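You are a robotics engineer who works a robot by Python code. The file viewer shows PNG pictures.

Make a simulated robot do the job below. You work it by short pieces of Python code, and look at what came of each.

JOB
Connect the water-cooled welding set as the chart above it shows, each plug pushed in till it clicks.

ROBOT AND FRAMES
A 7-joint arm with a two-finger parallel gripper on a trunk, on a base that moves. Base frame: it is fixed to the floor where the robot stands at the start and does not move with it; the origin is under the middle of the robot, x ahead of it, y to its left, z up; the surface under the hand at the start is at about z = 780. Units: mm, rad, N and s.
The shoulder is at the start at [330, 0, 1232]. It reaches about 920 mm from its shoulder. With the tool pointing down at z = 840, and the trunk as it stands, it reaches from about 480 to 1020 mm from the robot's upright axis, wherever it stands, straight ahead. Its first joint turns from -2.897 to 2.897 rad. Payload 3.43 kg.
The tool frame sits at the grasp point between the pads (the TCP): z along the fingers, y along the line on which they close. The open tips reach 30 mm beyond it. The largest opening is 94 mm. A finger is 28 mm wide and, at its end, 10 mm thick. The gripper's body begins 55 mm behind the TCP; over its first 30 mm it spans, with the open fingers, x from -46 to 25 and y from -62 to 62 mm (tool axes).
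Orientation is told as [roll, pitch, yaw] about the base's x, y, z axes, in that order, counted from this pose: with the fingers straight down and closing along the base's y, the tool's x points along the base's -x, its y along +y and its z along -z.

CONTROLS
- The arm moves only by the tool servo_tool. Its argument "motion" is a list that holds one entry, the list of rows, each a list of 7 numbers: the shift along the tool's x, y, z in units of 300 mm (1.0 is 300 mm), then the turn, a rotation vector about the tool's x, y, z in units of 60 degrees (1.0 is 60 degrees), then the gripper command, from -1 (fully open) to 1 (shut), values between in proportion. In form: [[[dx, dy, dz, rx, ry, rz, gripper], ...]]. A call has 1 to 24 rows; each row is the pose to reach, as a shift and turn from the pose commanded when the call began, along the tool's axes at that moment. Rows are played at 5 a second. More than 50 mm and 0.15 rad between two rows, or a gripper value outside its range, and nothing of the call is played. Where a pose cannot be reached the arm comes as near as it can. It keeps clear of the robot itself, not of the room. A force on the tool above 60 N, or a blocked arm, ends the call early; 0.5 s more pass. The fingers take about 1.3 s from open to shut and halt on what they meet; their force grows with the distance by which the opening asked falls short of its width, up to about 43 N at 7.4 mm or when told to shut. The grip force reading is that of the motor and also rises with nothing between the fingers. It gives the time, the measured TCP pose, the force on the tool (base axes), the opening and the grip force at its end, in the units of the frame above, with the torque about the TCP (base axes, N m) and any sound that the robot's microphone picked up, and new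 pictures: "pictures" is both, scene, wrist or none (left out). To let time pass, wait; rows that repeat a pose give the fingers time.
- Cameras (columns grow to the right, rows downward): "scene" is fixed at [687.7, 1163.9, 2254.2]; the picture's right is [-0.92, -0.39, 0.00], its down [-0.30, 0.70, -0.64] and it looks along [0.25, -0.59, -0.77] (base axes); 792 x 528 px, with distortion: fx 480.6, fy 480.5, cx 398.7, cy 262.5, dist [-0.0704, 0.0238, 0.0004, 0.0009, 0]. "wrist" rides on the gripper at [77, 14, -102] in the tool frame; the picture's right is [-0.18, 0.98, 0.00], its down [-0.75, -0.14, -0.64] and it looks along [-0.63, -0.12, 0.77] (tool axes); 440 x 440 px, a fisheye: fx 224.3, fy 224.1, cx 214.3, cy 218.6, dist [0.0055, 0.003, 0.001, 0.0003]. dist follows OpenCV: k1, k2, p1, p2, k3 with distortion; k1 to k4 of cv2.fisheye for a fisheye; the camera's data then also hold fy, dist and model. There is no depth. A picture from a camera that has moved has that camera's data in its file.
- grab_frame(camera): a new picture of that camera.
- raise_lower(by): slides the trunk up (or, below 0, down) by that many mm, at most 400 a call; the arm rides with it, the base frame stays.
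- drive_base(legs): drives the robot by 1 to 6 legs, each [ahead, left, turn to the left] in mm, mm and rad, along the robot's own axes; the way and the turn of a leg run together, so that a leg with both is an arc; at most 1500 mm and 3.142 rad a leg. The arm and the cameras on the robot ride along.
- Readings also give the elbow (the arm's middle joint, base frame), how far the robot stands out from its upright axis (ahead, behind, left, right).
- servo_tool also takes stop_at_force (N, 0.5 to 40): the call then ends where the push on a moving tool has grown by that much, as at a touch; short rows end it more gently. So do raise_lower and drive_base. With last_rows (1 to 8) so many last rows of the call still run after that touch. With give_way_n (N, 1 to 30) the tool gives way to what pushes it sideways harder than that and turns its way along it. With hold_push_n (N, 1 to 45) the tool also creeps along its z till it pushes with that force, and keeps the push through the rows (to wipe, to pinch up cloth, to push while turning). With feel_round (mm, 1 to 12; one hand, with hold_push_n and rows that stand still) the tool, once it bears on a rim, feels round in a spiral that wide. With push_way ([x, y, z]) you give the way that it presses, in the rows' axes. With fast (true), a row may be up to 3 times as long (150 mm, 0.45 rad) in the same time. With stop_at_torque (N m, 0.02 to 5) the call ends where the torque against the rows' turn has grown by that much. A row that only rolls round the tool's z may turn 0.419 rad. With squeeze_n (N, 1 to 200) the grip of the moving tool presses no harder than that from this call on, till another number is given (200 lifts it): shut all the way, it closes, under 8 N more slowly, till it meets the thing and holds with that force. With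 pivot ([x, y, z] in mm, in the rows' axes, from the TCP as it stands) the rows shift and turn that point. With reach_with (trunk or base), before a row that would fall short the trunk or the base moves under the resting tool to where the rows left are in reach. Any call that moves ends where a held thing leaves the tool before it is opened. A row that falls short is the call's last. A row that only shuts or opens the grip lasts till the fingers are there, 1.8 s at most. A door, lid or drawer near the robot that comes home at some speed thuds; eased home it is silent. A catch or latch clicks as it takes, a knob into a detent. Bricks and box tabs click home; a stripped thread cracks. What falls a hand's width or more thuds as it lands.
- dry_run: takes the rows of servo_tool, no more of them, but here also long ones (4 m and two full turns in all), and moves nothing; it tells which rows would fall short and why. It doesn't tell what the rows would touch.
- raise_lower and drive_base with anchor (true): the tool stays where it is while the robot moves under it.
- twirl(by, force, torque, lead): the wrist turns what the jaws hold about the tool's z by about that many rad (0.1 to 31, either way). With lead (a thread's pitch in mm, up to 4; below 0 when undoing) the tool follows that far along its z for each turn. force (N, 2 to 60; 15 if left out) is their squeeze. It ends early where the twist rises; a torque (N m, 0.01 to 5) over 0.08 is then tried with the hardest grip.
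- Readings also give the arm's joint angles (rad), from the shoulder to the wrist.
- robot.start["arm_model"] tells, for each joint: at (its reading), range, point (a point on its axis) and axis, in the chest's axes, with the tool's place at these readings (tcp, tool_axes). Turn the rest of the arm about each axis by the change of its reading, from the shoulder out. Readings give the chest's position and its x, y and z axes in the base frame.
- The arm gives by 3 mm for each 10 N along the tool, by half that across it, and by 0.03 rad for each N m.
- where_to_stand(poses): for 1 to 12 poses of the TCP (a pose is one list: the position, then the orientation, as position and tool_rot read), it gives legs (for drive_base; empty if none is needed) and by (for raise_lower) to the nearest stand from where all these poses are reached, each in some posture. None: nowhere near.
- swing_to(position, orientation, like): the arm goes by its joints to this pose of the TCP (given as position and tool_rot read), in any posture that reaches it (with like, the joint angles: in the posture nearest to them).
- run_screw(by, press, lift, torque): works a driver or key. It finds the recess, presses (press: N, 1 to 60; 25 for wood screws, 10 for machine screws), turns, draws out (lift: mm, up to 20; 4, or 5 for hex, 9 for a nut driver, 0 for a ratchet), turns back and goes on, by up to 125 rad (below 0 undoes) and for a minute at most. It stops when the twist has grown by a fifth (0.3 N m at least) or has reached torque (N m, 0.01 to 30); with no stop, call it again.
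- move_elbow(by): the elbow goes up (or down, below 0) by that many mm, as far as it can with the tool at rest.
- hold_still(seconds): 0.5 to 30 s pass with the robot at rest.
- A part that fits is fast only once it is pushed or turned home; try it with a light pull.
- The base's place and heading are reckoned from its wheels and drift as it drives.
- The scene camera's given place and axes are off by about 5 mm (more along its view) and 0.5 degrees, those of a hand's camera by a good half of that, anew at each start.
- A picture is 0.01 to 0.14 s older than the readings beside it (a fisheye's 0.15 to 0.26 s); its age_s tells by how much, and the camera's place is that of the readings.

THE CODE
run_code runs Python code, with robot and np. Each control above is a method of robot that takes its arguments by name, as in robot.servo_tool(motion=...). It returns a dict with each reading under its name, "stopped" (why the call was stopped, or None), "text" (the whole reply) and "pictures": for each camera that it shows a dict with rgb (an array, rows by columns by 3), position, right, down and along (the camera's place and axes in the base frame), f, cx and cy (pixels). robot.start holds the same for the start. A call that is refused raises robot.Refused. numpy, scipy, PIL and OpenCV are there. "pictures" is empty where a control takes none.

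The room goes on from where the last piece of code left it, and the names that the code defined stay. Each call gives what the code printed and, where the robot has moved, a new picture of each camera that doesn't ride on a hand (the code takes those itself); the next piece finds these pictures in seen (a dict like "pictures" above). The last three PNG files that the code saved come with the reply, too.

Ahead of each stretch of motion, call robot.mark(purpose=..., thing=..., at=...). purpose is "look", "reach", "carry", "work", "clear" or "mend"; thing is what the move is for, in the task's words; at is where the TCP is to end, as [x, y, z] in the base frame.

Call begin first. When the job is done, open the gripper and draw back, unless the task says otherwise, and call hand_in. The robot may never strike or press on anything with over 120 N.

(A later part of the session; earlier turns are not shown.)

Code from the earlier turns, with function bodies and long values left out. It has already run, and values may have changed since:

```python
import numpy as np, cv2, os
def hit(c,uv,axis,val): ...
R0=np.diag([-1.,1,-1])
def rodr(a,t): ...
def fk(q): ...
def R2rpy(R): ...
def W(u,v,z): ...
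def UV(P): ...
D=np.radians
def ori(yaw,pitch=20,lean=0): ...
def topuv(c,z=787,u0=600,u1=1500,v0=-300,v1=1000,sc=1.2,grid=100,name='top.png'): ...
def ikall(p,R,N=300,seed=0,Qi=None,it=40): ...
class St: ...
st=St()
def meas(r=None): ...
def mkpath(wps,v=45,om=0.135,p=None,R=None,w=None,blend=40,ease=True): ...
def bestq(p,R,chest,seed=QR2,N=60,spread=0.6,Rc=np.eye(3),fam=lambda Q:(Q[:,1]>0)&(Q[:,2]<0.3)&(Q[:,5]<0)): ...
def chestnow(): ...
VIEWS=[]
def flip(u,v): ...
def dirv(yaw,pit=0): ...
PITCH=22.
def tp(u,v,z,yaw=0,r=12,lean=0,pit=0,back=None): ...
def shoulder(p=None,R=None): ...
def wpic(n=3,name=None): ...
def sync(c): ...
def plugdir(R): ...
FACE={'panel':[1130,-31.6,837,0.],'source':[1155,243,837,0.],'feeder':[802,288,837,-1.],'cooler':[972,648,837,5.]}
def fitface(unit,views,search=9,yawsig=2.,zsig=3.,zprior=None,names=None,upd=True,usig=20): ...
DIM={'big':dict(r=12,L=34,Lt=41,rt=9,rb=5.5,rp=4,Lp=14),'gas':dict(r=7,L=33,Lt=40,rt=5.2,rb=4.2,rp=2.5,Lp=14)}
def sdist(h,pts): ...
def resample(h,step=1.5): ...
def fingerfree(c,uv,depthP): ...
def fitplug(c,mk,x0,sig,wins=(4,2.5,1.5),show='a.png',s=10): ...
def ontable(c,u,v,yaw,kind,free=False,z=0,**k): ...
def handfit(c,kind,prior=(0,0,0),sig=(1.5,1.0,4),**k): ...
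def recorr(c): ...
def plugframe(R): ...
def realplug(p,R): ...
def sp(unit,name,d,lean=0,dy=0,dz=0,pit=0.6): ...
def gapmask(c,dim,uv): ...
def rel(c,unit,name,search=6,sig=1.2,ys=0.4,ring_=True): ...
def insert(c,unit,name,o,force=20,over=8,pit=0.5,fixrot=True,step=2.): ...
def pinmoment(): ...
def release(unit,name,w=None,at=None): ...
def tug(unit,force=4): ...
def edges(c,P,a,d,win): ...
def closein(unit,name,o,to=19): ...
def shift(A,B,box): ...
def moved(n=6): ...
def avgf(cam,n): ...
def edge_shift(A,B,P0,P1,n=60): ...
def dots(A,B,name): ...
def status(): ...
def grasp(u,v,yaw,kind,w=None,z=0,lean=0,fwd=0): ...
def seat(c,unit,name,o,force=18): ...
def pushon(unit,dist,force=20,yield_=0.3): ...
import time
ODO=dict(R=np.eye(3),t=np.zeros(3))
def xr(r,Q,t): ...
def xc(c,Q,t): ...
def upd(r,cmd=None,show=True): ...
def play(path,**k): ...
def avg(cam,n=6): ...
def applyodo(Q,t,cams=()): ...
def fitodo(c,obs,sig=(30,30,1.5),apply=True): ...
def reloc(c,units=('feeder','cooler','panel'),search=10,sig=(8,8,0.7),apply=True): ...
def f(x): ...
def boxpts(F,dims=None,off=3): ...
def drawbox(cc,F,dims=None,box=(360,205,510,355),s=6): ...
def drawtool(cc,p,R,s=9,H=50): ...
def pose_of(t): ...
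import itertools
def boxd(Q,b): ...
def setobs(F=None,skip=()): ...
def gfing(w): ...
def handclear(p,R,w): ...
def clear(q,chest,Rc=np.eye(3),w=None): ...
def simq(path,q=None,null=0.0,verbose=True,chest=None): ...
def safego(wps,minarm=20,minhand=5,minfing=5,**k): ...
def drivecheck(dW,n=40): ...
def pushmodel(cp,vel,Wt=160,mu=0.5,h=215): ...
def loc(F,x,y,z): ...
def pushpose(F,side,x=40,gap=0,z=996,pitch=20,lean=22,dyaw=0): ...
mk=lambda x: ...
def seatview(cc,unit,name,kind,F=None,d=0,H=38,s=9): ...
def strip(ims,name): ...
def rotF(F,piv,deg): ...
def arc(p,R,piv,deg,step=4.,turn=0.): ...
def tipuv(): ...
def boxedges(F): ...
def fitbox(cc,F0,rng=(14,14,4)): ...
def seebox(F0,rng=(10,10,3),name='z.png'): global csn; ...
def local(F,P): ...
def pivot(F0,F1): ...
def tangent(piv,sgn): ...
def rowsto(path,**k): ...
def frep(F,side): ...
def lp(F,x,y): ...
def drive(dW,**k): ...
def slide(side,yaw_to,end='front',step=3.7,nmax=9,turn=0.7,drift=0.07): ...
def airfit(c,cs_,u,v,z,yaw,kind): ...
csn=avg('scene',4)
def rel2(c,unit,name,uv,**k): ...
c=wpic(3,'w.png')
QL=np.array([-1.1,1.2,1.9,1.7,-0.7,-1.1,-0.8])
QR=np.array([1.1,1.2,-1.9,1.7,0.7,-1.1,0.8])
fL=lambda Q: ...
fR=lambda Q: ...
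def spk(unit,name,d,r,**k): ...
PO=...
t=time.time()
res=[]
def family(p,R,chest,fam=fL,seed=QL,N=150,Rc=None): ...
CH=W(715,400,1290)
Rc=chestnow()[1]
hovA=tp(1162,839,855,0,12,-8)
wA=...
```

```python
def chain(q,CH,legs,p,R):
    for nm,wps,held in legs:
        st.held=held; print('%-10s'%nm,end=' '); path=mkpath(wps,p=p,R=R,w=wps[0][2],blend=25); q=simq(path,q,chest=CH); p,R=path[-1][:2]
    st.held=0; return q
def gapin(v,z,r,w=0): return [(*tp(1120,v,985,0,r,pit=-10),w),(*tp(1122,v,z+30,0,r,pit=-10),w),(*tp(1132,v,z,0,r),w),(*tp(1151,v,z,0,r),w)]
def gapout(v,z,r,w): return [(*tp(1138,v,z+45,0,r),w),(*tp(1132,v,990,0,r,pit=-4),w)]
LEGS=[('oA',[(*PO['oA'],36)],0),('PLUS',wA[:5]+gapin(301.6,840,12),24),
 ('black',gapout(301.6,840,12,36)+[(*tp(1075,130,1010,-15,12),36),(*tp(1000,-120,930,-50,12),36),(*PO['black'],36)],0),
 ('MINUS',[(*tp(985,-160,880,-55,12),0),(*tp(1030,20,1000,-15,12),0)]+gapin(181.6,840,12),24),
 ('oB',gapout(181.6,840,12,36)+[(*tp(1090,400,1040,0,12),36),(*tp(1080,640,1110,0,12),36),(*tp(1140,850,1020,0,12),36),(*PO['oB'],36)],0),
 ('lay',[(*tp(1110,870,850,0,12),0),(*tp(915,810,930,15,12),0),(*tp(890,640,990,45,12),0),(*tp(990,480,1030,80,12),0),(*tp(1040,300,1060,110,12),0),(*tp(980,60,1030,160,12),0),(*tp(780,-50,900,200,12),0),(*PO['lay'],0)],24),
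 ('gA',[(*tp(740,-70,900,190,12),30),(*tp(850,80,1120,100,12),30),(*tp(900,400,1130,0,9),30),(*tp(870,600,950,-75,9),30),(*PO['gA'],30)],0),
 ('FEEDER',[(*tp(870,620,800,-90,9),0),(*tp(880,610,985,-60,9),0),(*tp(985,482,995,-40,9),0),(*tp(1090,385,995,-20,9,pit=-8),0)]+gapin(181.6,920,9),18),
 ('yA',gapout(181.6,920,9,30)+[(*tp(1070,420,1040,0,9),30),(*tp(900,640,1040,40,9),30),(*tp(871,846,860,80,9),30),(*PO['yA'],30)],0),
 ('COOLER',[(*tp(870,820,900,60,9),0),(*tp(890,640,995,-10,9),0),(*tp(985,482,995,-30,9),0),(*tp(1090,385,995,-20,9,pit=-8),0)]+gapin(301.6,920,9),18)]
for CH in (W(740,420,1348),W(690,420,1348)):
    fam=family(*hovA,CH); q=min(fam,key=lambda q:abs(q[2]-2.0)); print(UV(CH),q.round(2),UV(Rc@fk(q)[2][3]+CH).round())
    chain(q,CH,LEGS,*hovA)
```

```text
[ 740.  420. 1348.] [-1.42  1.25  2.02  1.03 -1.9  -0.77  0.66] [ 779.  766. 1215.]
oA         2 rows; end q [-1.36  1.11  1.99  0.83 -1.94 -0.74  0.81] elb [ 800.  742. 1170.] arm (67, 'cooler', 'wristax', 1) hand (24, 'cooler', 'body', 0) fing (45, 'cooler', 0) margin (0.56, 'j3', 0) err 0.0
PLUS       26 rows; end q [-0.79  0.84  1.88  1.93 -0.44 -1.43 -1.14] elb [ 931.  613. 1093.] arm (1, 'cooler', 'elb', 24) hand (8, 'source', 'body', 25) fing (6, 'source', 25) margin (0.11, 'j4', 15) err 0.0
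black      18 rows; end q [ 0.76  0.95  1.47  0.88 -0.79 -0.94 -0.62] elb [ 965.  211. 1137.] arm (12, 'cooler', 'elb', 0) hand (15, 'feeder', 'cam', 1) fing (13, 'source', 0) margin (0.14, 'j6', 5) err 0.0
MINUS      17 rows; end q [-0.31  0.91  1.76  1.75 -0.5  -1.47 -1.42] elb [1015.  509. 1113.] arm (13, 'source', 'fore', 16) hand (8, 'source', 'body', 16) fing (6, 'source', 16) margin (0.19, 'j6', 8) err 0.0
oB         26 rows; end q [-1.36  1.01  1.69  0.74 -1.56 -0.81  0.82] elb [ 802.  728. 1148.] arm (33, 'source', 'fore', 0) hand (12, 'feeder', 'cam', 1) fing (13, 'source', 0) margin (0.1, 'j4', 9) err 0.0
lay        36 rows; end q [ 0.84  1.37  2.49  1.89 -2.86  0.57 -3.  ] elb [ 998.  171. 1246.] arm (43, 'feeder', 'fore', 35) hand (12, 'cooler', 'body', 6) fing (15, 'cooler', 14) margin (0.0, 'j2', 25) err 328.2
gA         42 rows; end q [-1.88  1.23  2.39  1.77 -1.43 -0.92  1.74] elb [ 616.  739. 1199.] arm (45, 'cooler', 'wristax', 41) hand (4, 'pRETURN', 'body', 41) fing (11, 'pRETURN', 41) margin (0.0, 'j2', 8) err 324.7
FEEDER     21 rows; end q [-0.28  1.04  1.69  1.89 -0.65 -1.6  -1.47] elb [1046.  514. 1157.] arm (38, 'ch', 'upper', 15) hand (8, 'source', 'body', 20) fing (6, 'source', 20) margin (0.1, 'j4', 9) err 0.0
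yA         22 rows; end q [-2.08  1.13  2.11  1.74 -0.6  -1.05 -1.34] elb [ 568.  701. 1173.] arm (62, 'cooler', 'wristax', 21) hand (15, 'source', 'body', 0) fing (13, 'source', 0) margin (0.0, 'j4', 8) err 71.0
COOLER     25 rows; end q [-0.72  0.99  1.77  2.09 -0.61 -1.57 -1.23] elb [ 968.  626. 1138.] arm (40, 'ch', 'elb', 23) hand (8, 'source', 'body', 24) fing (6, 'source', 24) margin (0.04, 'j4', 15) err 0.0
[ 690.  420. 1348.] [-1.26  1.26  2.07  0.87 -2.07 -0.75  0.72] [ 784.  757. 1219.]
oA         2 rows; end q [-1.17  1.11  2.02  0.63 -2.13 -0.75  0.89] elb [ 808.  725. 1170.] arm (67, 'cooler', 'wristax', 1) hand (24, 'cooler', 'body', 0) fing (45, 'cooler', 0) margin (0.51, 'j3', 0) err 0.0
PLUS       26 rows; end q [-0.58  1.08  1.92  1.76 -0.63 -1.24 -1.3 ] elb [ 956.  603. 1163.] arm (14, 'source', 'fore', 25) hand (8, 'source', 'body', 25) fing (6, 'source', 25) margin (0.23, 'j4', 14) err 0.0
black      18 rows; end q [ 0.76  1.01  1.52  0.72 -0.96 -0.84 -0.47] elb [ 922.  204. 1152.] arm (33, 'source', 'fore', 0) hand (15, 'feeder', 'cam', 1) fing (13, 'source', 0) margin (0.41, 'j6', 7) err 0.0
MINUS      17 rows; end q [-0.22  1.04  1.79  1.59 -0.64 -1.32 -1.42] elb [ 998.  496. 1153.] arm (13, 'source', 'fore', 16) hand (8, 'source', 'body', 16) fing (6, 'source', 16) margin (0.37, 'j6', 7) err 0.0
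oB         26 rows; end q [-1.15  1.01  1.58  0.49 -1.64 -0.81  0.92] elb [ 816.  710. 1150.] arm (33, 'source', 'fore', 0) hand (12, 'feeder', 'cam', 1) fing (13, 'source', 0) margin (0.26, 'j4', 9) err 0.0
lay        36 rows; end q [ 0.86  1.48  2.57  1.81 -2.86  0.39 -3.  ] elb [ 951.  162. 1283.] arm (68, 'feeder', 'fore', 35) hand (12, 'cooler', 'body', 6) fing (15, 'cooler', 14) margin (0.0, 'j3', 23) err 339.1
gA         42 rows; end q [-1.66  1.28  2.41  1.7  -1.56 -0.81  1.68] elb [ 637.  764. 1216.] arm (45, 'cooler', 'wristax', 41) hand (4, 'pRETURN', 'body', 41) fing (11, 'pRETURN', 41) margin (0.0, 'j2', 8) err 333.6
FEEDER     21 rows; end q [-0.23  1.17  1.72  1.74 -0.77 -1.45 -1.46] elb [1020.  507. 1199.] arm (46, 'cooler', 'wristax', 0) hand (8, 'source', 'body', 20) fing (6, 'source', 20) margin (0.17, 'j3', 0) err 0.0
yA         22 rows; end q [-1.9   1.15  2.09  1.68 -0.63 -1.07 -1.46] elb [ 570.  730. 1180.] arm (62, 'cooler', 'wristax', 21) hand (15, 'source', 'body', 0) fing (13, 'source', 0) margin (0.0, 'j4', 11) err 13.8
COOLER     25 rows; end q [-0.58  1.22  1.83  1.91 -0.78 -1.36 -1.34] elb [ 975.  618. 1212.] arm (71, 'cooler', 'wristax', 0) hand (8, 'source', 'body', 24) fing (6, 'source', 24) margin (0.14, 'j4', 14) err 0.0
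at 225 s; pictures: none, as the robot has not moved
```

```python
def simswing(q0,q1,n=25,w=0):
    ch,Rc=chestnow(); worst=(999,); zmin=9999; pts=[]
    for f in np.linspace(0,1,n):
        q=q0+(q1-q0)*f; p,R=fk(q)[:2]; p=Rc@p+ch; R=Rc@R; pts.append(UV(p).round())
        for k,v in {**clear(q,ch,Rc),**handclear(p,R,w)}.items(): worst=min(worst,v+(k,round(f,2)))
    print('swing worst',worst,'path',[x.tolist() for x in pts[::4]])
pm,Rm=meas(); nL=dirv(FACE['feeder'][3]+90); ch0=chestnow()[0]
off=[((st.p+pm)/2,st.R,0),(pm+nL*4,Rm,0),(pm+nL*30,Rm,12),(pm+nL*65+W(5,0,0),Rm,30)]
q0=simq(off)
dW=W(690,425,1348)-ch0; dW[2]=0
tgt=tp(1162-50,839+35,930,0,12,-8); pre=(tgt[0]-dW,tgt[1]); print(UV(pre[0]))
fam=family(*pre,ch0)
for q in fam[-7:]:
    print(q.round(2),UV(Rc@fk(q)[2][3]+ch0).round()); simswing(q0,q,w=36)
    simq(mkpath([(*hovA,36),(*PO['oA'],36)],p=tgt[0],R=tgt[1],w=36),q,chest=ch0+dW)
```

```text
4 rows; end q [-0.09 -0.11  0.22  2.44 -0.21 -1.74 -0.13] elb [307. 609. 976.] arm (154, 'feeder', 'wristax', 0) hand (25, 'feeder', 'body', 1) fing (-11, 'feeder', 0) margin (0.12, 'j4', 3) err 0.0
[ 701.69593307 1070.83167212  952.38005835]
[-1.49  1.12  1.5   1.06 -1.47 -1.16  0.6 ] [ 331.  954. 1188.]
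swing worst (33, 'feeder', 'fing', np.float64(0.12)) path [[673.0, 507.0, 1021.0], [747.0, 499.0, 1037.0], [806.0, 528.0, 1042.0], [845.0, 601.0, 1029.0], [853.0, 721.0, 1000.0], [813.0, 883.0, 968.0], [702.0, 1071.0, 952.0]]
5 rows; end q [-1.2   0.94  1.45  0.63 -1.5  -0.94  0.82] elb [ 797.  710. 1133.] arm (60, 'cooler', 'fore', 4) hand (24, 'cooler', 'body', 3) fing (45, 'cooler', 3) margin (0.59, 'j4', 4) err 0.0
[-1.48  1.19  1.63  1.06 -1.6  -1.08  0.6 ] [ 331.  963. 1207.]
swing worst (23, 'feeder', 'fing', np.float64(0.17)) path [[673.0, 507.0, 1021.0], [748.0, 488.0, 1044.0], [805.0, 509.0, 1053.0], [843.0, 576.0, 1037.0], [854.0, 697.0, 1003.0], [816.0, 868.0, 967.0], [702.0, 1071.0, 952.0]]
5 rows; end q [-1.2   0.98  1.59  0.63 -1.63 -0.89  0.82] elb [ 798.  716. 1142.] arm (64, 'cooler', 'fore', 4) hand (24, 'cooler', 'body', 3) fing (45, 'cooler', 3) margin (0.59, 'j4', 4) err 0.0
[-1.48  1.26  1.76  1.06 -1.73 -1.    0.61] [ 333.  971. 1228.]
swing worst (14, 'feeder', 'fing', np.float64(0.17)) path [[673.0, 507.0, 1021.0], [748.0, 476.0, 1052.0], [802.0, 488.0, 1063.0], [839.0, 550.0, 1045.0], [851.0, 671.0, 1006.0], [817.0, 851.0, 966.0], [702.0, 1071.0, 952.0]]
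5 rows; end q [-1.2   1.02  1.72  0.63 -1.77 -0.85  0.83] elb [ 799.  721. 1150.] arm (67, 'cooler', 'wristax', 4) hand (24, 'cooler', 'body', 3) fing (45, 'cooler', 3) margin (0.6, 'j4', 4) err 0.0
[-1.46  1.33  1.89  1.07 -1.87 -0.92  0.63] [ 337.  977. 1248.]
swing worst (10, 'feeder', 'fing', np.float64(0.12)) path [[673.0, 507.0, 1021.0], [746.0, 464.0, 1059.0], [796.0, 465.0, 1073.0], [830.0, 522.0, 1053.0], [845.0, 643.0, 1008.0], [816.0, 833.0, 963.0], [702.0, 1071.0, 952.0]]
5 rows; end q [-1.2   1.06  1.86  0.64 -1.92 -0.8   0.84] elb [ 801.  726. 1159.] arm (67, 'cooler', 'wristax', 4) hand (24, 'cooler', 'body', 3) fing (45, 'cooler', 3) margin (0.6, 'j4', 4) err 0.0
[-1.44  1.4   2.02  1.08 -2.01 -0.84  0.66] [ 342.  981. 1268.]
swing worst (11, 'feeder', 'fing', np.float64(0.08)) path [[673.0, 507.0, 1021.0], [744.0, 452.0, 1067.0], [788.0, 444.0, 1083.0], [819.0, 494.0, 1059.0], [836.0, 616.0, 1008.0], [813.0, 815.0, 959.0], [702.0, 1071.0, 952.0]]
5 rows; end q [-1.19  1.1   1.99  0.65 -2.06 -0.75  0.86] elb [ 804.  730. 1168.] arm (67, 'cooler', 'wristax', 4) hand (24, 'cooler', 'body', 3) fing (45, 'cooler', 3) margin (0.53, 'j3', 1) err 0.0
[-1.41  1.46  2.14  1.1  -2.16 -0.77  0.71] [ 350.  984. 1287.]
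swing worst (8, 'feeder', 'fing', np.float64(0.08)) path [[673.0, 507.0, 1021.0], [740.0, 439.0, 1074.0], [776.0, 421.0, 1093.0], [803.0, 466.0, 1065.0], [824.0, 587.0, 1009.0], [809.0, 795.0, 956.0], [702.0, 1071.0, 952.0]]
5 rows; end q [-1.17  1.15  2.12  0.67 -2.22 -0.7   0.89] elb [ 807.  735. 1178.] arm (67, 'cooler', 'wristax', 4) hand (24, 'cooler', 'body', 3) fing (45, 'cooler', 3) margin (0.41, 'j3', 1) err 0.0
[-1.29  1.64  2.54  1.2  -2.75 -0.55  0.99] [ 385.  984. 1344.]
swing worst (-3, 'feeder', 'fing', np.float64(0.58)) path [[673.0, 507.0, 1021.0], [719.0, 395.0, 1101.0], [715.0, 349.0, 1126.0], [721.0, 379.0, 1089.0], [759.0, 495.0, 1017.0], [785.0, 728.0, 945.0], [702.0, 1071.0, 952.0]]
5 rows; end q [-1.17  1.16  2.15  0.67 -2.26 -0.69  0.9 ] elb [ 808.  736. 1180.] arm (67, 'cooler', 'wristax', 4) hand (24, 'cooler', 'body', 3) fing (45, 'cooler', 3) margin (0.38, 'j3', 1) err 0.0
at 225 s; pictures: none, as the robot has not moved
```

```python
for pt in ((690,700,1015),(690,820,1005)):
    off=[((st.p+pm)/2,st.R,0),(pm+nL*4,Rm,0)]+mkpath([(W(*pt),ori(0,28,-12),36)],p=pm+nL*4,R=Rm,w=0)
    q0=simq(off); q1=min(fam,key=lambda q:abs(q[2]-2.05)); simswing(q0,q1,w=36)
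```

```text
9 rows; end q [-0.36  0.04 -0.1   2.26 -0.45 -1.94  0.29] elb [353. 646. 979.] arm (154, 'feeder', 'wristax', 0) hand (25, 'feeder', 'body', 1) fing (-11, 'feeder', 0) margin (0.07, 'j6', 8) err 0.0
swing worst (76, 'cooler', 'fing', np.float64(0.71)) path [[690.0, 700.0, 1015.0], [781.0, 652.0, 1079.0], [828.0, 624.0, 1115.0], [849.0, 636.0, 1103.0], [850.0, 710.0, 1053.0], [814.0, 859.0, 988.0], [702.0, 1071.0, 952.0]]
12 rows; end q [-0.58  0.17 -0.15  2.04 -0.51 -1.97  0.55] elb [381. 688. 989.] arm (154, 'feeder', 'wristax', 0) hand (25, 'feeder', 'body', 1) fing (-11, 'feeder', 0) margin (0.04, 'j6', 10) err 0.0
swing worst (83, 'cooler', 'fing', np.float64(0.62)) path [[690.0, 820.0, 1005.0], [787.0, 781.0, 1074.0], [838.0, 746.0, 1113.0], [857.0, 741.0, 1104.0], [850.0, 788.0, 1057.0], [807.0, 900.0, 994.0], [702.0, 1071.0, 952.0]]
at 225 s; pictures: none, as the robot has not moved
```

```python
def swing(p,R,like):
    po=ODO['R'].T@(p-ODO['t']); Ro=ODO['R'].T@R
    r=robot.swing_to(position=[float(x) for x in po],orientation=[float(x) for x in R2rpy(Ro)],like=[float(x) for x in like]); return upd(r)
robot.mark(purpose='clear',thing='feeder',at=[float(x) for x in W(690,700,1015)])
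off=[((st.p+pm)/2,st.R,0),(pm+nL*4,Rm,0)]+mkpath([(W(690,700,1015),ori(0,28,-12),36)],p=pm+nL*4,R=Rm,w=0)
r=play(off); assert not r['stopped']
robot.mark(purpose='reach',thing='orange lead plug',at=[float(x) for x in PO['oA'][0]])
simswing(np.array(st.r['joint angles']),q1,w=36)
r=swing(*pre,q1); assert not r['stopped']
assert drivecheck(dW)>30
r=drive(dW); assert not r['stopped']
c=wpic(3,'w.png'); print(UV(st.p))
```

```text
t226.8 S [720.8 697.6 993.2] F [-1.2  0.1  0.2] M [ 0.   -0.02 -0.02] w 36.0 0.0 q [-0.37  0.04 -0.1   2.25 -0.47 -1.94  0.3 ] elb [349. 646. 981.] sh [ 309.  617. 1348.] clr (291, 'elb', 'feeder') |  ['stops so far: 2, the hardest at 68 N']
swing worst (76, 'cooler', 'fing', np.float64(0.71)) path [[690.0, 703.0, 1013.0], [781.0, 656.0, 1077.0], [828.0, 628.0, 1113.0], [849.0, 640.0, 1103.0], [850.0, 713.0, 1052.0], [813.0, 860.0, 988.0], [701.0, 1070.0, 953.0]]
t231.1 S [ 730.8 1068.4  930.3] F [-0.1 -0.2  0.4] M [ 0.04  0.01 -0.01] w 36.0 0.1 q [-1.45  1.35  1.93  1.06 -1.92 -0.9   0.65] elb [ 337.  972. 1254.] sh [ 307.  617. 1349.] clr (450, 'upper', 'feeder') |  ['stops so far: 2, the hardest at 68 N']
drive clearance (67, 'cooler', 'body', np.float64(1.0))
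t234.6 S [1105.4  879.1  930.4] F [-0.1  0.6  0.2] M [0.03 0.02 0.03] w 36.0 0.1 q [-1.45  1.35  1.93  1.06 -1.92 -0.9   0.65] elb [ 715.  785. 1254.] sh [ 686.  426. 1350.] clr (159, 'wristax', 'cooler') |  ['stops so far: 2, the hardest at 68 N']
[406.8, 314.0, -0.003]
[1075.32953237  882.19120178  952.7       ]
at 235 s; pictures: scene, w.png
```

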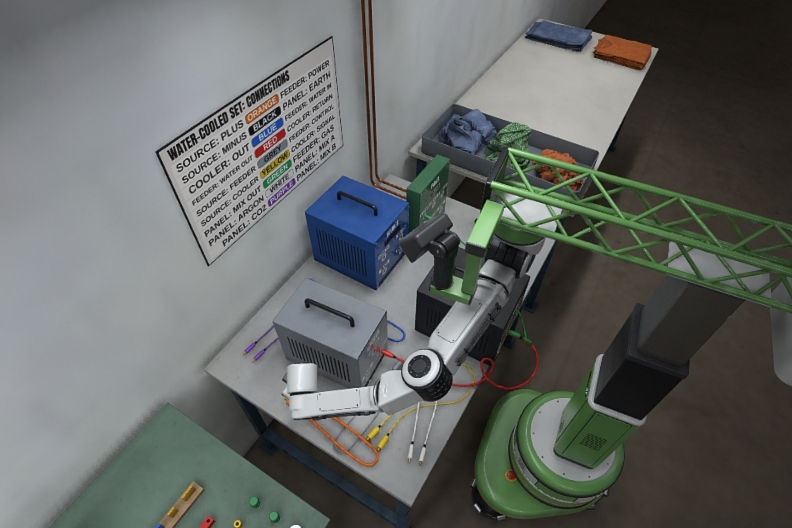

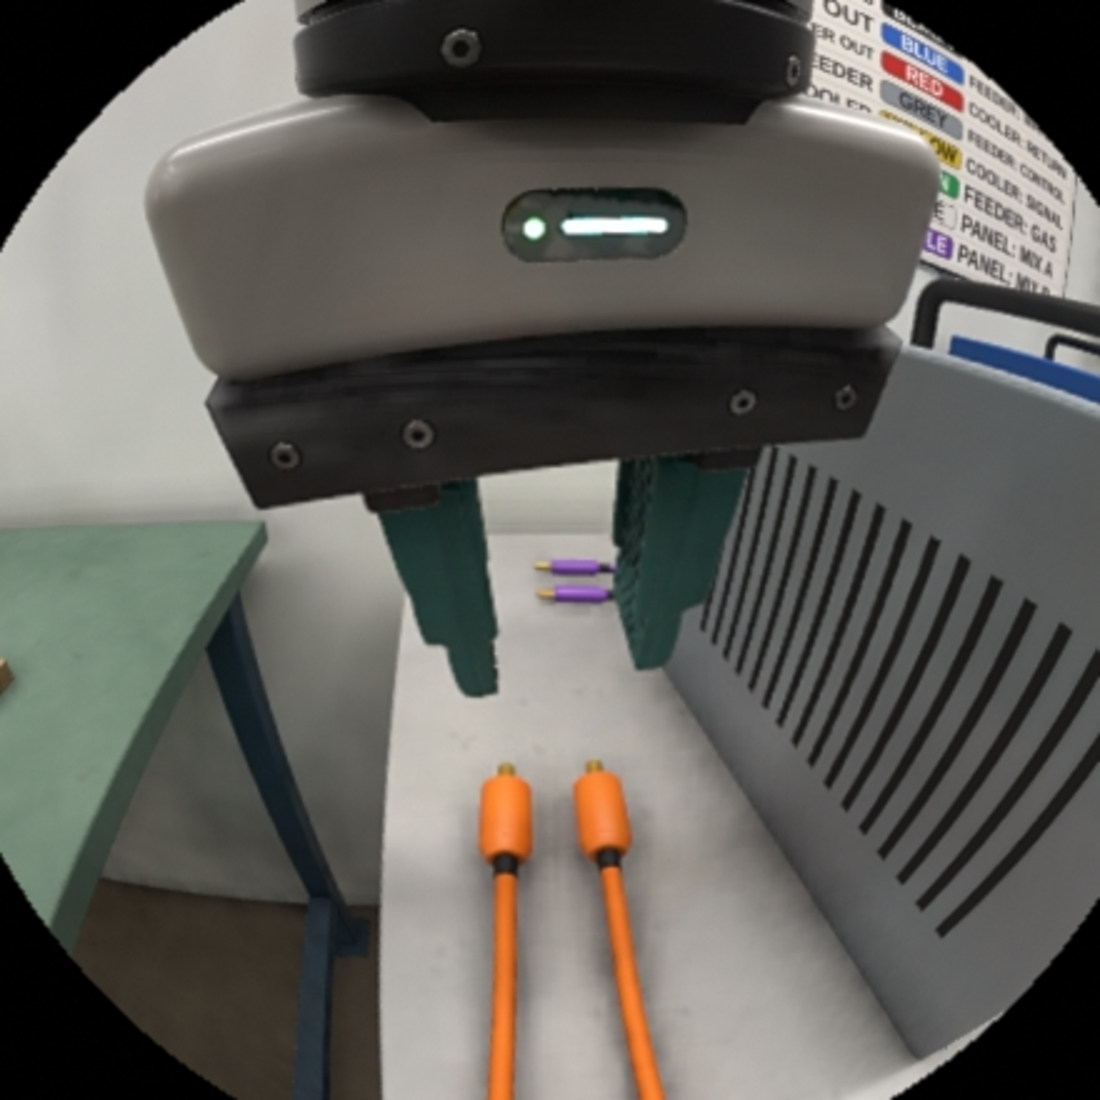

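```python
def px(c,x,y,z): return UV(hit(c,flip(x,y),2,z))
print(px(c,596,778,792).round(1),px(c,506,780,792).round(1),'cooler wall foot',px(c,665,668,780).round(1),px(c,918,1057,780).round(1))
s1=px(c,596,782,792); s2=px(c,506,784,792)
x1,im1=ontable(c,s1[0],s1[1],0,'big',show=None); x2,im2=ontable(c,s2[0],s2[1],-2,'big',show=None); strip([im1,im2],'a.png')
Fc=FACE['cooler']; print('cooler wall in own frame',[local(Fc,px(c,*p,780)).round(1) for p in((665,668),(918,1057),(790,865))])
print('purple',px(c,550,568,787).round(),px(c,554,594,787).round())
```

```text
[1146.6  839.7  792. ] [1149.4  886.   792. ] cooler wall foot [1248.5  767.2  780. ] [961.5 735.9 780. ]
on table [1141.5  840.7   -4.4    1.5] rms 0.32
on table [1143.1  886.8   -5.5    1.4] rms 0.36
cooler wall in own frame [array([286.9,  96.8]), array([-1.8, 93.6]), array([117.6,  97.4])]
purple [1384.  829.  787.] [1340.  832.  787.]
at 235 s; pictures: a.png
```

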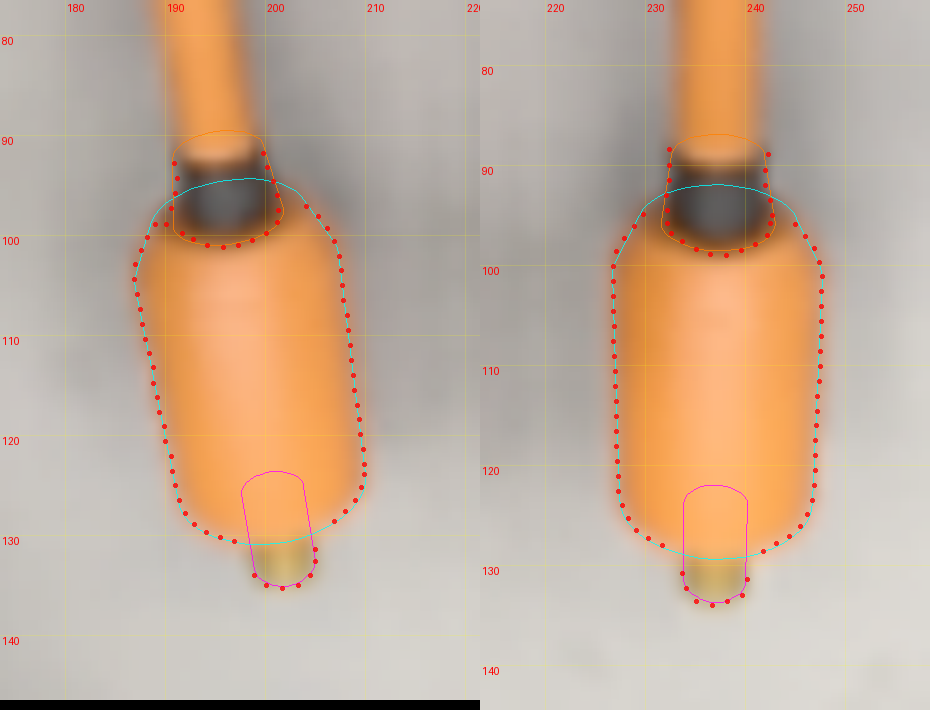

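```python
applyodo(np.eye(3),W(8,2,0),cams=[c]); x1=x1+[8,2,0,0]
st.rad=12; st.kind='big'; st.hx=np.zeros(5); st.held=0
safego([(*tp(x1[0]-4,x1[1]+3,870,x1[2],12,-3),33),(*tp(x1[0],x1[1],842,x1[2],12),32)],v=40,blend=15)
c=wpic(3,'w.png'); x1,_=ontable(c,x1[0],x1[1],x1[2],'big',show=None); sync(c)
print(handclear(*tp(x1[0],x1[1],792,x1[2],12),32))
c=grasp(x1[0],x1[1],x1[2],'big',w=32); st.held=24
```

```text
4 rows; end q [-1.32  1.24  2.01  0.99 -1.77 -0.7   0.63] elb [ 766.  767. 1213.] arm (60, 'cooler', 'wristax', 3) hand (17, 'cooler', 'body', 3) fing (47, 'cooler', 3) margin (0.55, 'j3', 3) err 0.0
t235.9 S [1149.2  840.   842.9] F [0.1 0.7 0.2] M [0.   0.   0.01] w 32.0 0.1 q [-1.32  1.23  2.01  1.   -1.76 -0.7   0.62] elb [ 762.  767. 1212.] sh [ 694.  428. 1350.] clr (58, 'wristax', 'cooler') |  ['stops so far: 2, the hardest at 68 N']
on table [1148.   843.7   -5.2    1.3] rms 0.49
{'body': (19, 'cooler'), 'cam': (105, 'cooler'), 'fing': (49, 'cooler')}
t237.3 S [1147.4  847.1  797.2] F [ 0.1  0.2 -0.1] M [ 0.03  0.   -0.01] w 32.0 0.0 q [-1.28  1.12  1.96  0.83 -1.77 -0.69  0.77] elb [ 777.  750. 1177.] sh [ 694.  428. 1350.] clr (55, 'wristax', 'cooler') |  ['stops so far: 2, the hardest at 68 N']
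t238.8 S [1147.6  847.1  790.7] F [-0.8  0.3  0.9] M [-0.03  0.01 -0.01] w 32.2 0.6 q [-1.27  1.1   1.94  0.8  -1.78 -0.69  0.79] elb [ 780.  745. 1169.] sh [ 694.  428. 1350.] clr (55, 'wristax', 'cooler') | stopped in row 5: the force on the tool changed by as much as was asked; th ['stops so far: 2, the hardest at 68 N']
t239.9 S [1148.3  845.9  791.3] F [-0.7 -0.6  0.2] M [ 0.   -0.02 -0.02] w 23.6 43.3 q [-1.27  1.1   1.94  0.81 -1.78 -0.69  0.79] elb [ 776.  746. 1169.] sh [ 694.  428. 1350.] clr (54, 'wristax', 'cooler') |  ['mean force: [-0.22, -0.1, -0.06]', 'stops so far: 2, the hardest at 68 N']
expected along, up -0.4 1.1
in hand: along,up,tilt,left,yaw [ 1.7  0.3  3.6 -0.5  0.3] rms 0.67
at 240 s; pictures: scene, w.png, a.png
```

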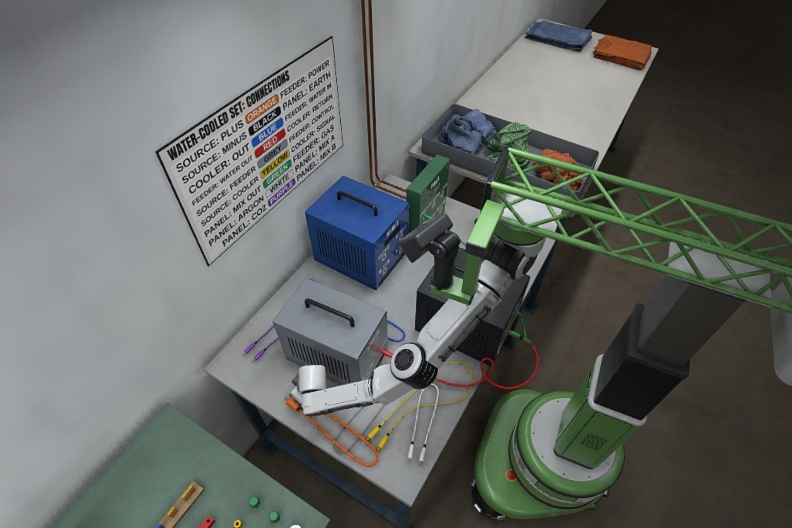

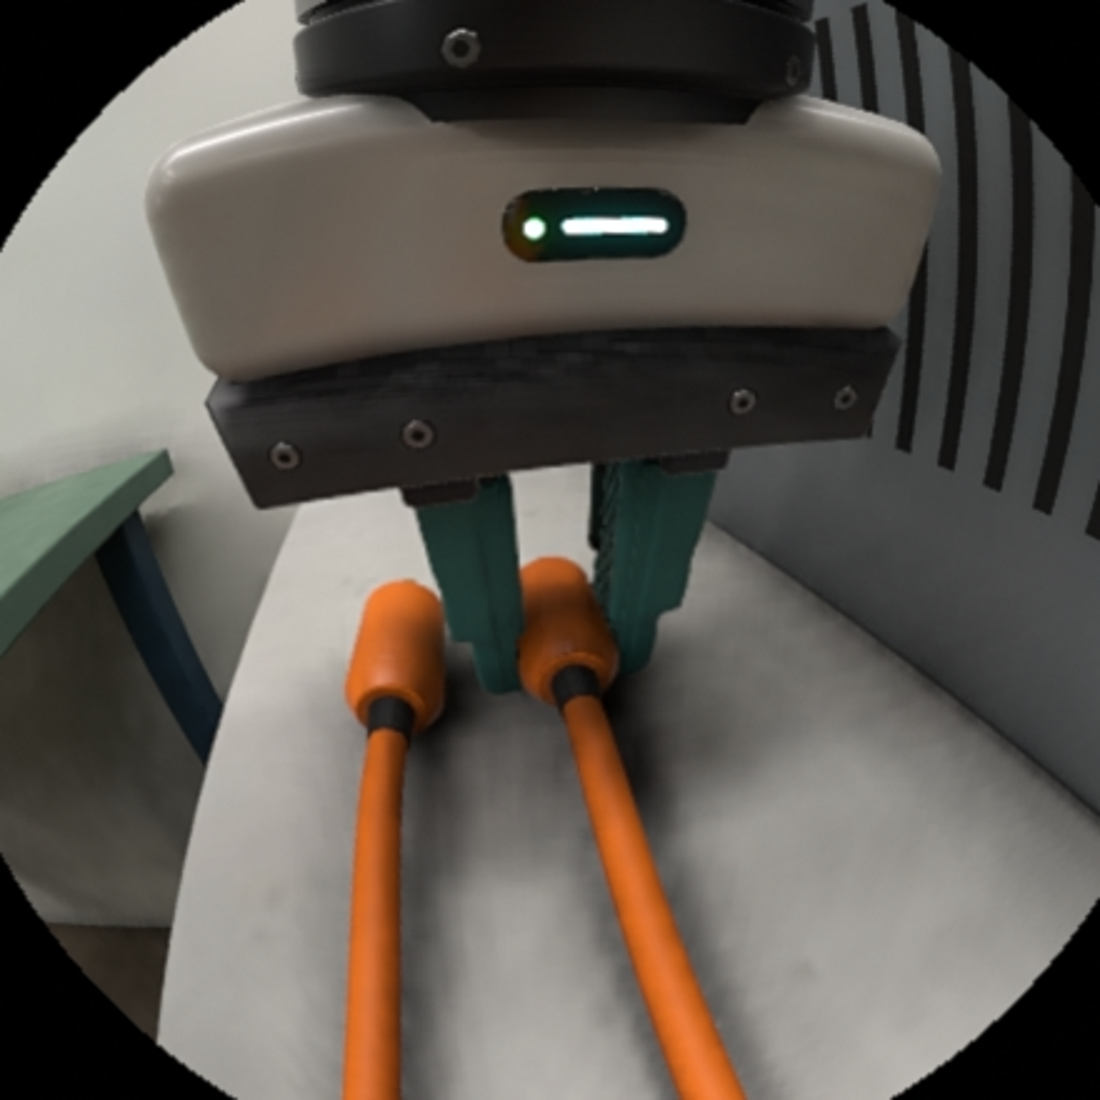

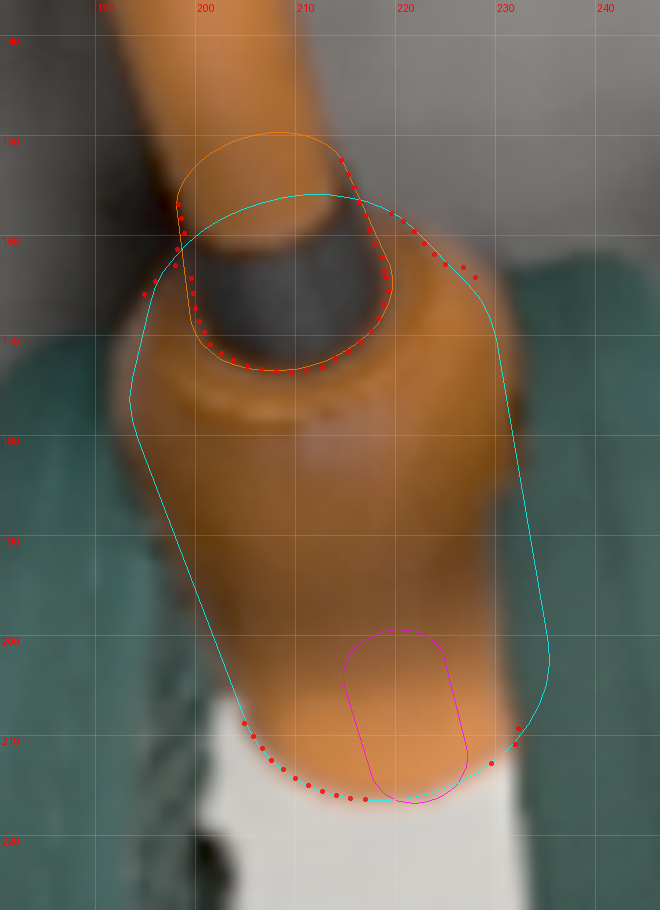

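```python
print([l.split('grip_width: ')[1].split('\n')[0] for l in st.log if 'snap' in l])
DIM['or']=dict(DIM['big'],r=12.8,rt=9.5)
ch=VIEWS[-2]; ims=[]
for cc,u,v,y in ((ch,x1[0],x1[1],x1[2]),(ch,x1[0]+2,x1[1]+46,-5.5),(c,x1[0]+2,x1[1]+46,-5.5)):
    x,im=ontable(cc,u,v,y,'or',free=True,show=None,s=9); ims.append(im)
strip(ims,'a.png')
```

```text
['23.7', '12.2', '12.2', '13.9', '14.1']
on table [1147.9  843.7   -5.3   12.1   41.6   15.3    4.1    5.9] rms 0.38
on table [1149.9  889.9   -5.9   12.2   41.4   15.2    4.3    6. ] rms 0.5
on table [1148.3  888.3   -8.    12.7   40.6   14.     4.     6.9] rms 1.14
at 240 s; pictures: a.png
```

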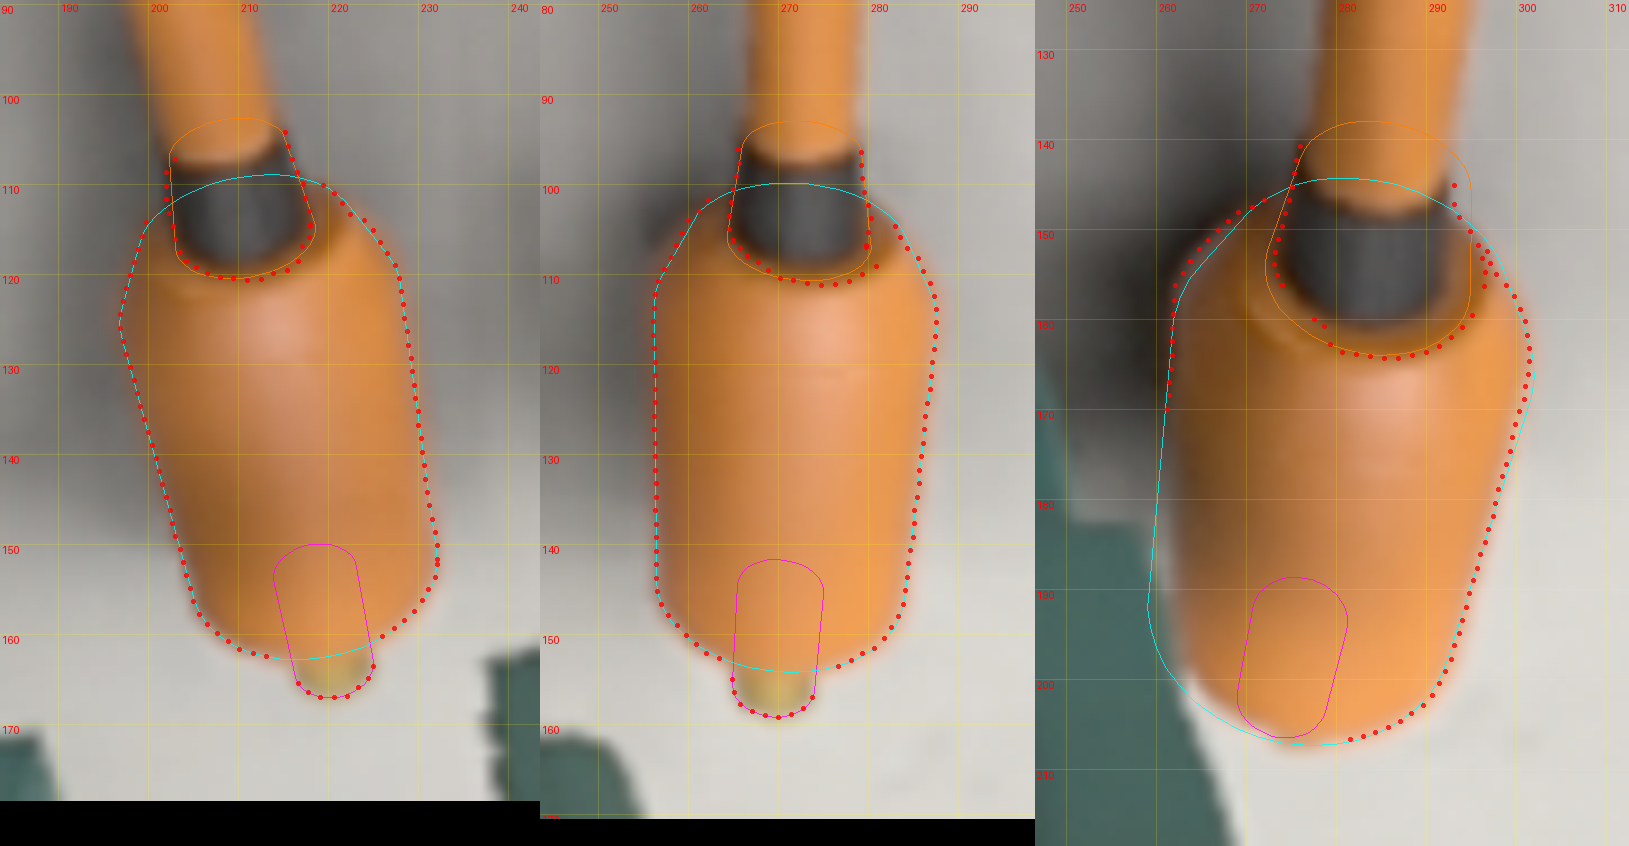

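```python
DIM['big'].update(r=12.15,rb=5.7,Lp=14.5); 
def handfit(c,kind,prior=(0,0,0),sig=(1.5,1.0,4),**k):
    d=DIM[kind]; p,R=c['tp2'],c['tR2']; Rp=R@R0@rodr([0,1,0],D(PITCH)); S=shoulder(p,R)
    mk=lambda x:(S+Rp@[x[0],x[3],x[1]],Rp@[np.cos(D(x[2])),np.sin(D(x[4])),np.sin(D(x[2]))],d)
    x,im,e=fitplug(c,mk,[*prior,0,0],[*sig,0.7,1.],**k); print('in hand: along,up,tilt,left,yaw',x.round(1),'rms',round(e,2)); return x,im
st.hx,im=handfit(c,'big',prior=(-0.4,1.1,0),sig=(1.5,0.6,1.5))
print('hand pitch error',np.degrees(np.arcsin(plugdir(c['tR2'])[2])).round(2))
wA=[(*tp(1110,850,850,-3,12,-4),0),(*tp(925,815,925,-10,12),0),(*tp(880,690,975,-22,12),0)]
wB=[(*tp(900,590,995,-35,12),0),(*tp(985,482,1000,-40,12),0),(*tp(1085,385,1000,-20,12,pit=-8),0),(*tp(1112,305,985,0,12,pit=-10),0)]
q=simq(mkpath(wA,blend=25)); q=simq(mkpath(wB,p=wA[-1][0],R=wA[-1][1],w=0,blend=25),q); q=simq(mkpath(gapin(301.6,840,12)[1:],p=wB[-1][0],R=wB[-1][1],w=0,blend=15),q)
```

```text
in hand: along,up,tilt,left,yaw [-1.3  1.3  0.7 -0.5 -0.3] rms 0.56
hand pitch error 0.11
11 rows; end q [-2.1   1.6   2.14  2.11 -1.52 -0.74  0.6 ] elb [ 488.  738. 1339.] arm (62, 'cooler', 'wristax', 0) hand (19, 'cooler', 'body', 5) fing (53, 'cooler', 5) margin (0.43, 'j3', 9) err 0.0
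13 rows; end q [-0.6   1.13  1.61  2.01 -0.96 -1.65 -1.22] elb [ 966.  626. 1191.] arm (88, 'ch', 'upper', 12) hand (26, 'feeder', 'body', 7) fing (12, 'cooler', 5) margin (0.19, 'j4', 4) err 0.0
6 rows; end q [-0.62  0.96  1.84  1.78 -0.56 -1.32 -1.2 ] elb [ 935.  607. 1130.] arm (15, 'source', 'fore', 5) hand (8, 'source', 'body', 5) fing (6, 'source', 5) margin (0.39, 'j6', 0) err 0.0
at 240 s; pictures: a.png
```

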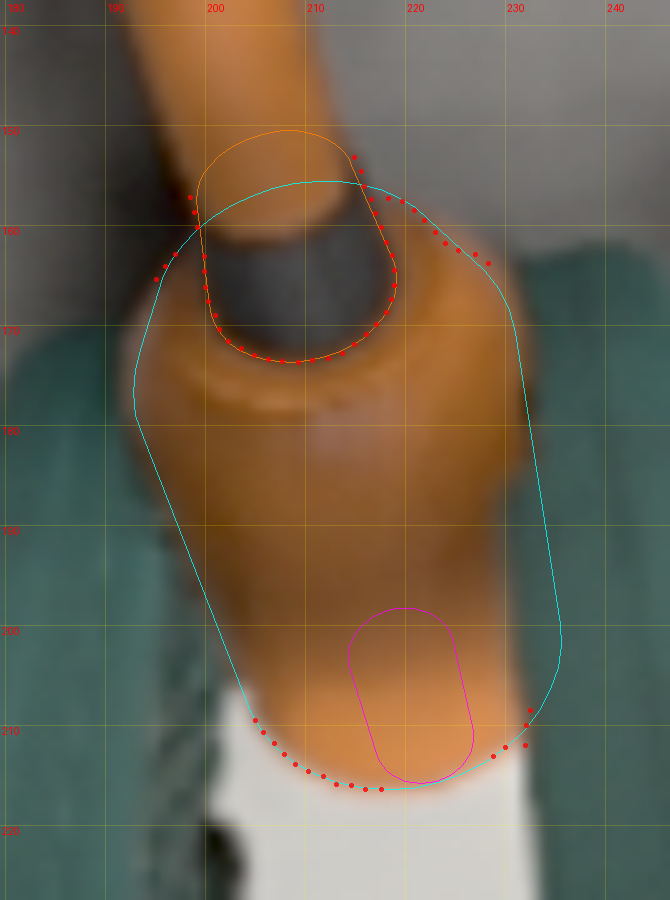

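```python
robot.mark(purpose='carry',thing='orange plug to SOURCE: PLUS',at=[float(x) for x in PO['PLUS'][0]])
safego(wA,blend=30)
c=wpic(3,'w.png'); reloc(c,('cooler',),14,sig=(8,8,0.5),apply=False)
```

```text
11 rows; end q [-2.1   1.6   2.14  2.11 -1.52 -0.74  0.6 ] elb [ 488.  738. 1340.] arm (62, 'cooler', 'wristax', 0) hand (19, 'cooler', 'body', 5) fing (53, 'cooler', 5) margin (0.43, 'j3', 9) err 0.0
t243.1 S [881.  690.2 972.3] F [ 0.1  0.2 -1.4] M [-0.03 -0.08 -0.03] w 23.4 43.1 q [-2.1   1.58  2.14  2.1  -1.51 -0.75  0.6 ] elb [ 488.  738. 1335.] sh [ 693.  428. 1350.] clr (204, 'wristax', 'cooler') |  ['stops so far: 2, the hardest at 68 N']
odo fix du,dv,deg,dz [-3.3  -6.07 -0.08 -0.03] sd [1.83 2.11 0.5 ] chi 0.8 ['OUT']
at 243 s; pictures: scene, w.png
```

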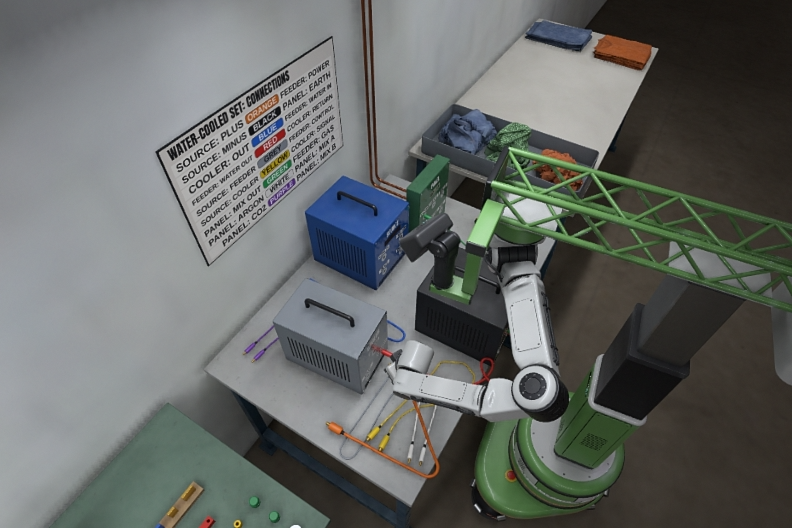

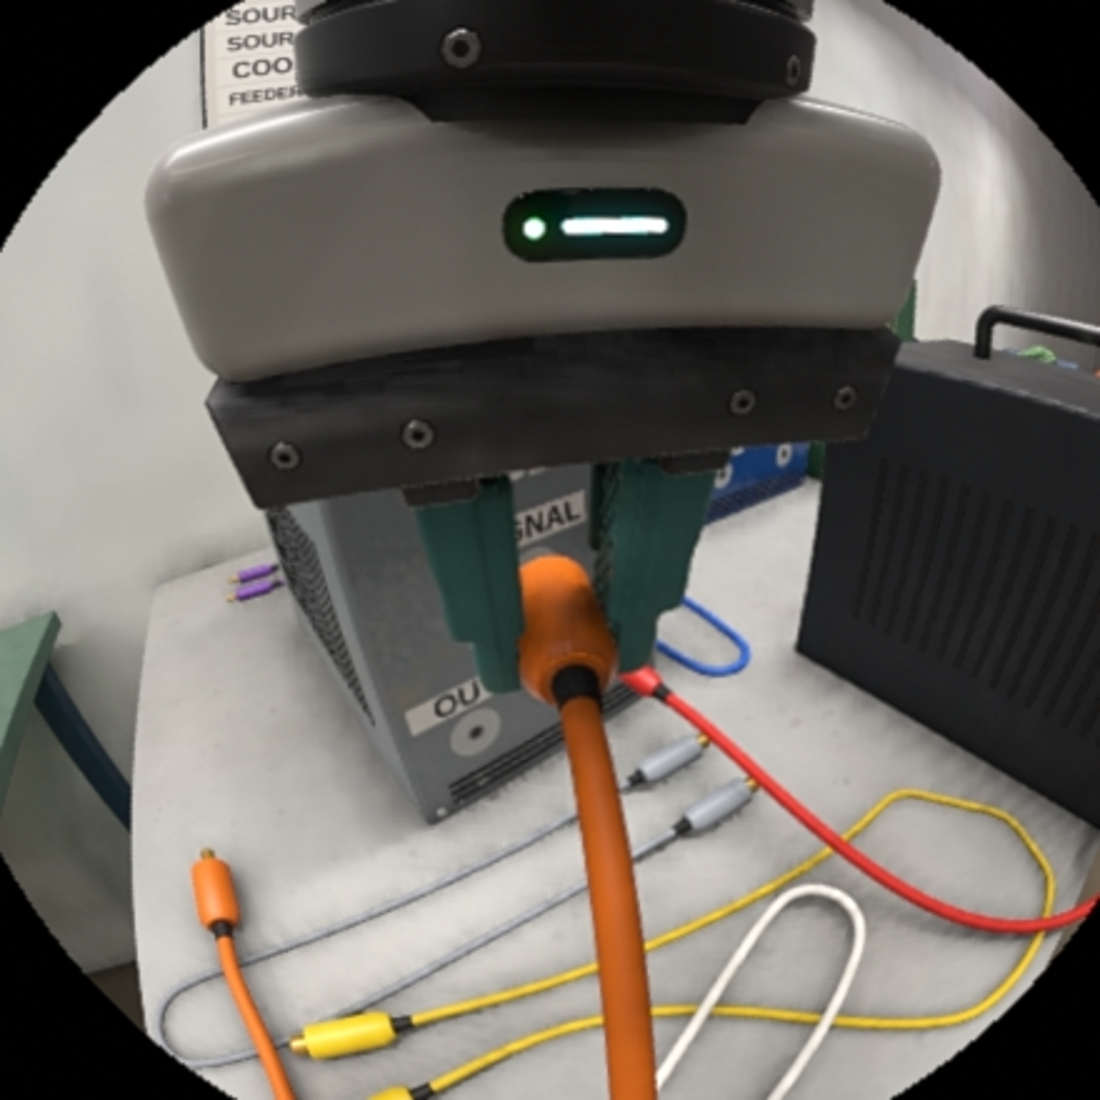

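```python
reloc(c,('cooler',),14,sig=(8,8,0.5))
safego(wB,blend=25,v=40)
c=wpic(3,'w.png'); reloc(c,('source',),12,sig=(6,6,0.5),apply=False)
csn=avg('scene',4); topuv(csn,787,560,1250,-330,1000,1.2,100,'top.png');
```

```text
odo fix du,dv,deg,dz [-3.3  -6.07 -0.08 -0.03] sd [1.83 2.11 0.5 ] chi 0.8 ['OUT']
14 rows; end q [-0.61  1.15  1.62  2.   -0.97 -1.63 -1.21] elb [ 961.  625. 1197.] arm (94, 'ch', 'elb', 13) hand (26, 'feeder', 'body', 8) fing (12, 'cooler', 5) margin (0.21, 'j4', 4) err 0.0
t246.3 S [1110.5  306.   985.1] F [-0.7  4.2 -1.4] M [ 0.04 -0.05 -0.33] w 23.8 43.0 q [-0.62  1.14  1.61  2.01 -0.96 -1.64 -1.2 ] elb [ 960.  624. 1196.] sh [ 690.  421. 1351.] clr (92, 'elb', 'ch') |  ['stops so far: 2, the hardest at 68 N']
odo fix du,dv,deg,dz [-6.84  1.27 -0.05  0.07] sd [1.91 1.9  0.49] chi 1.8 ['MINUS', 'FEEDER']
at 246 s; pictures: scene, w.png, top.png
```

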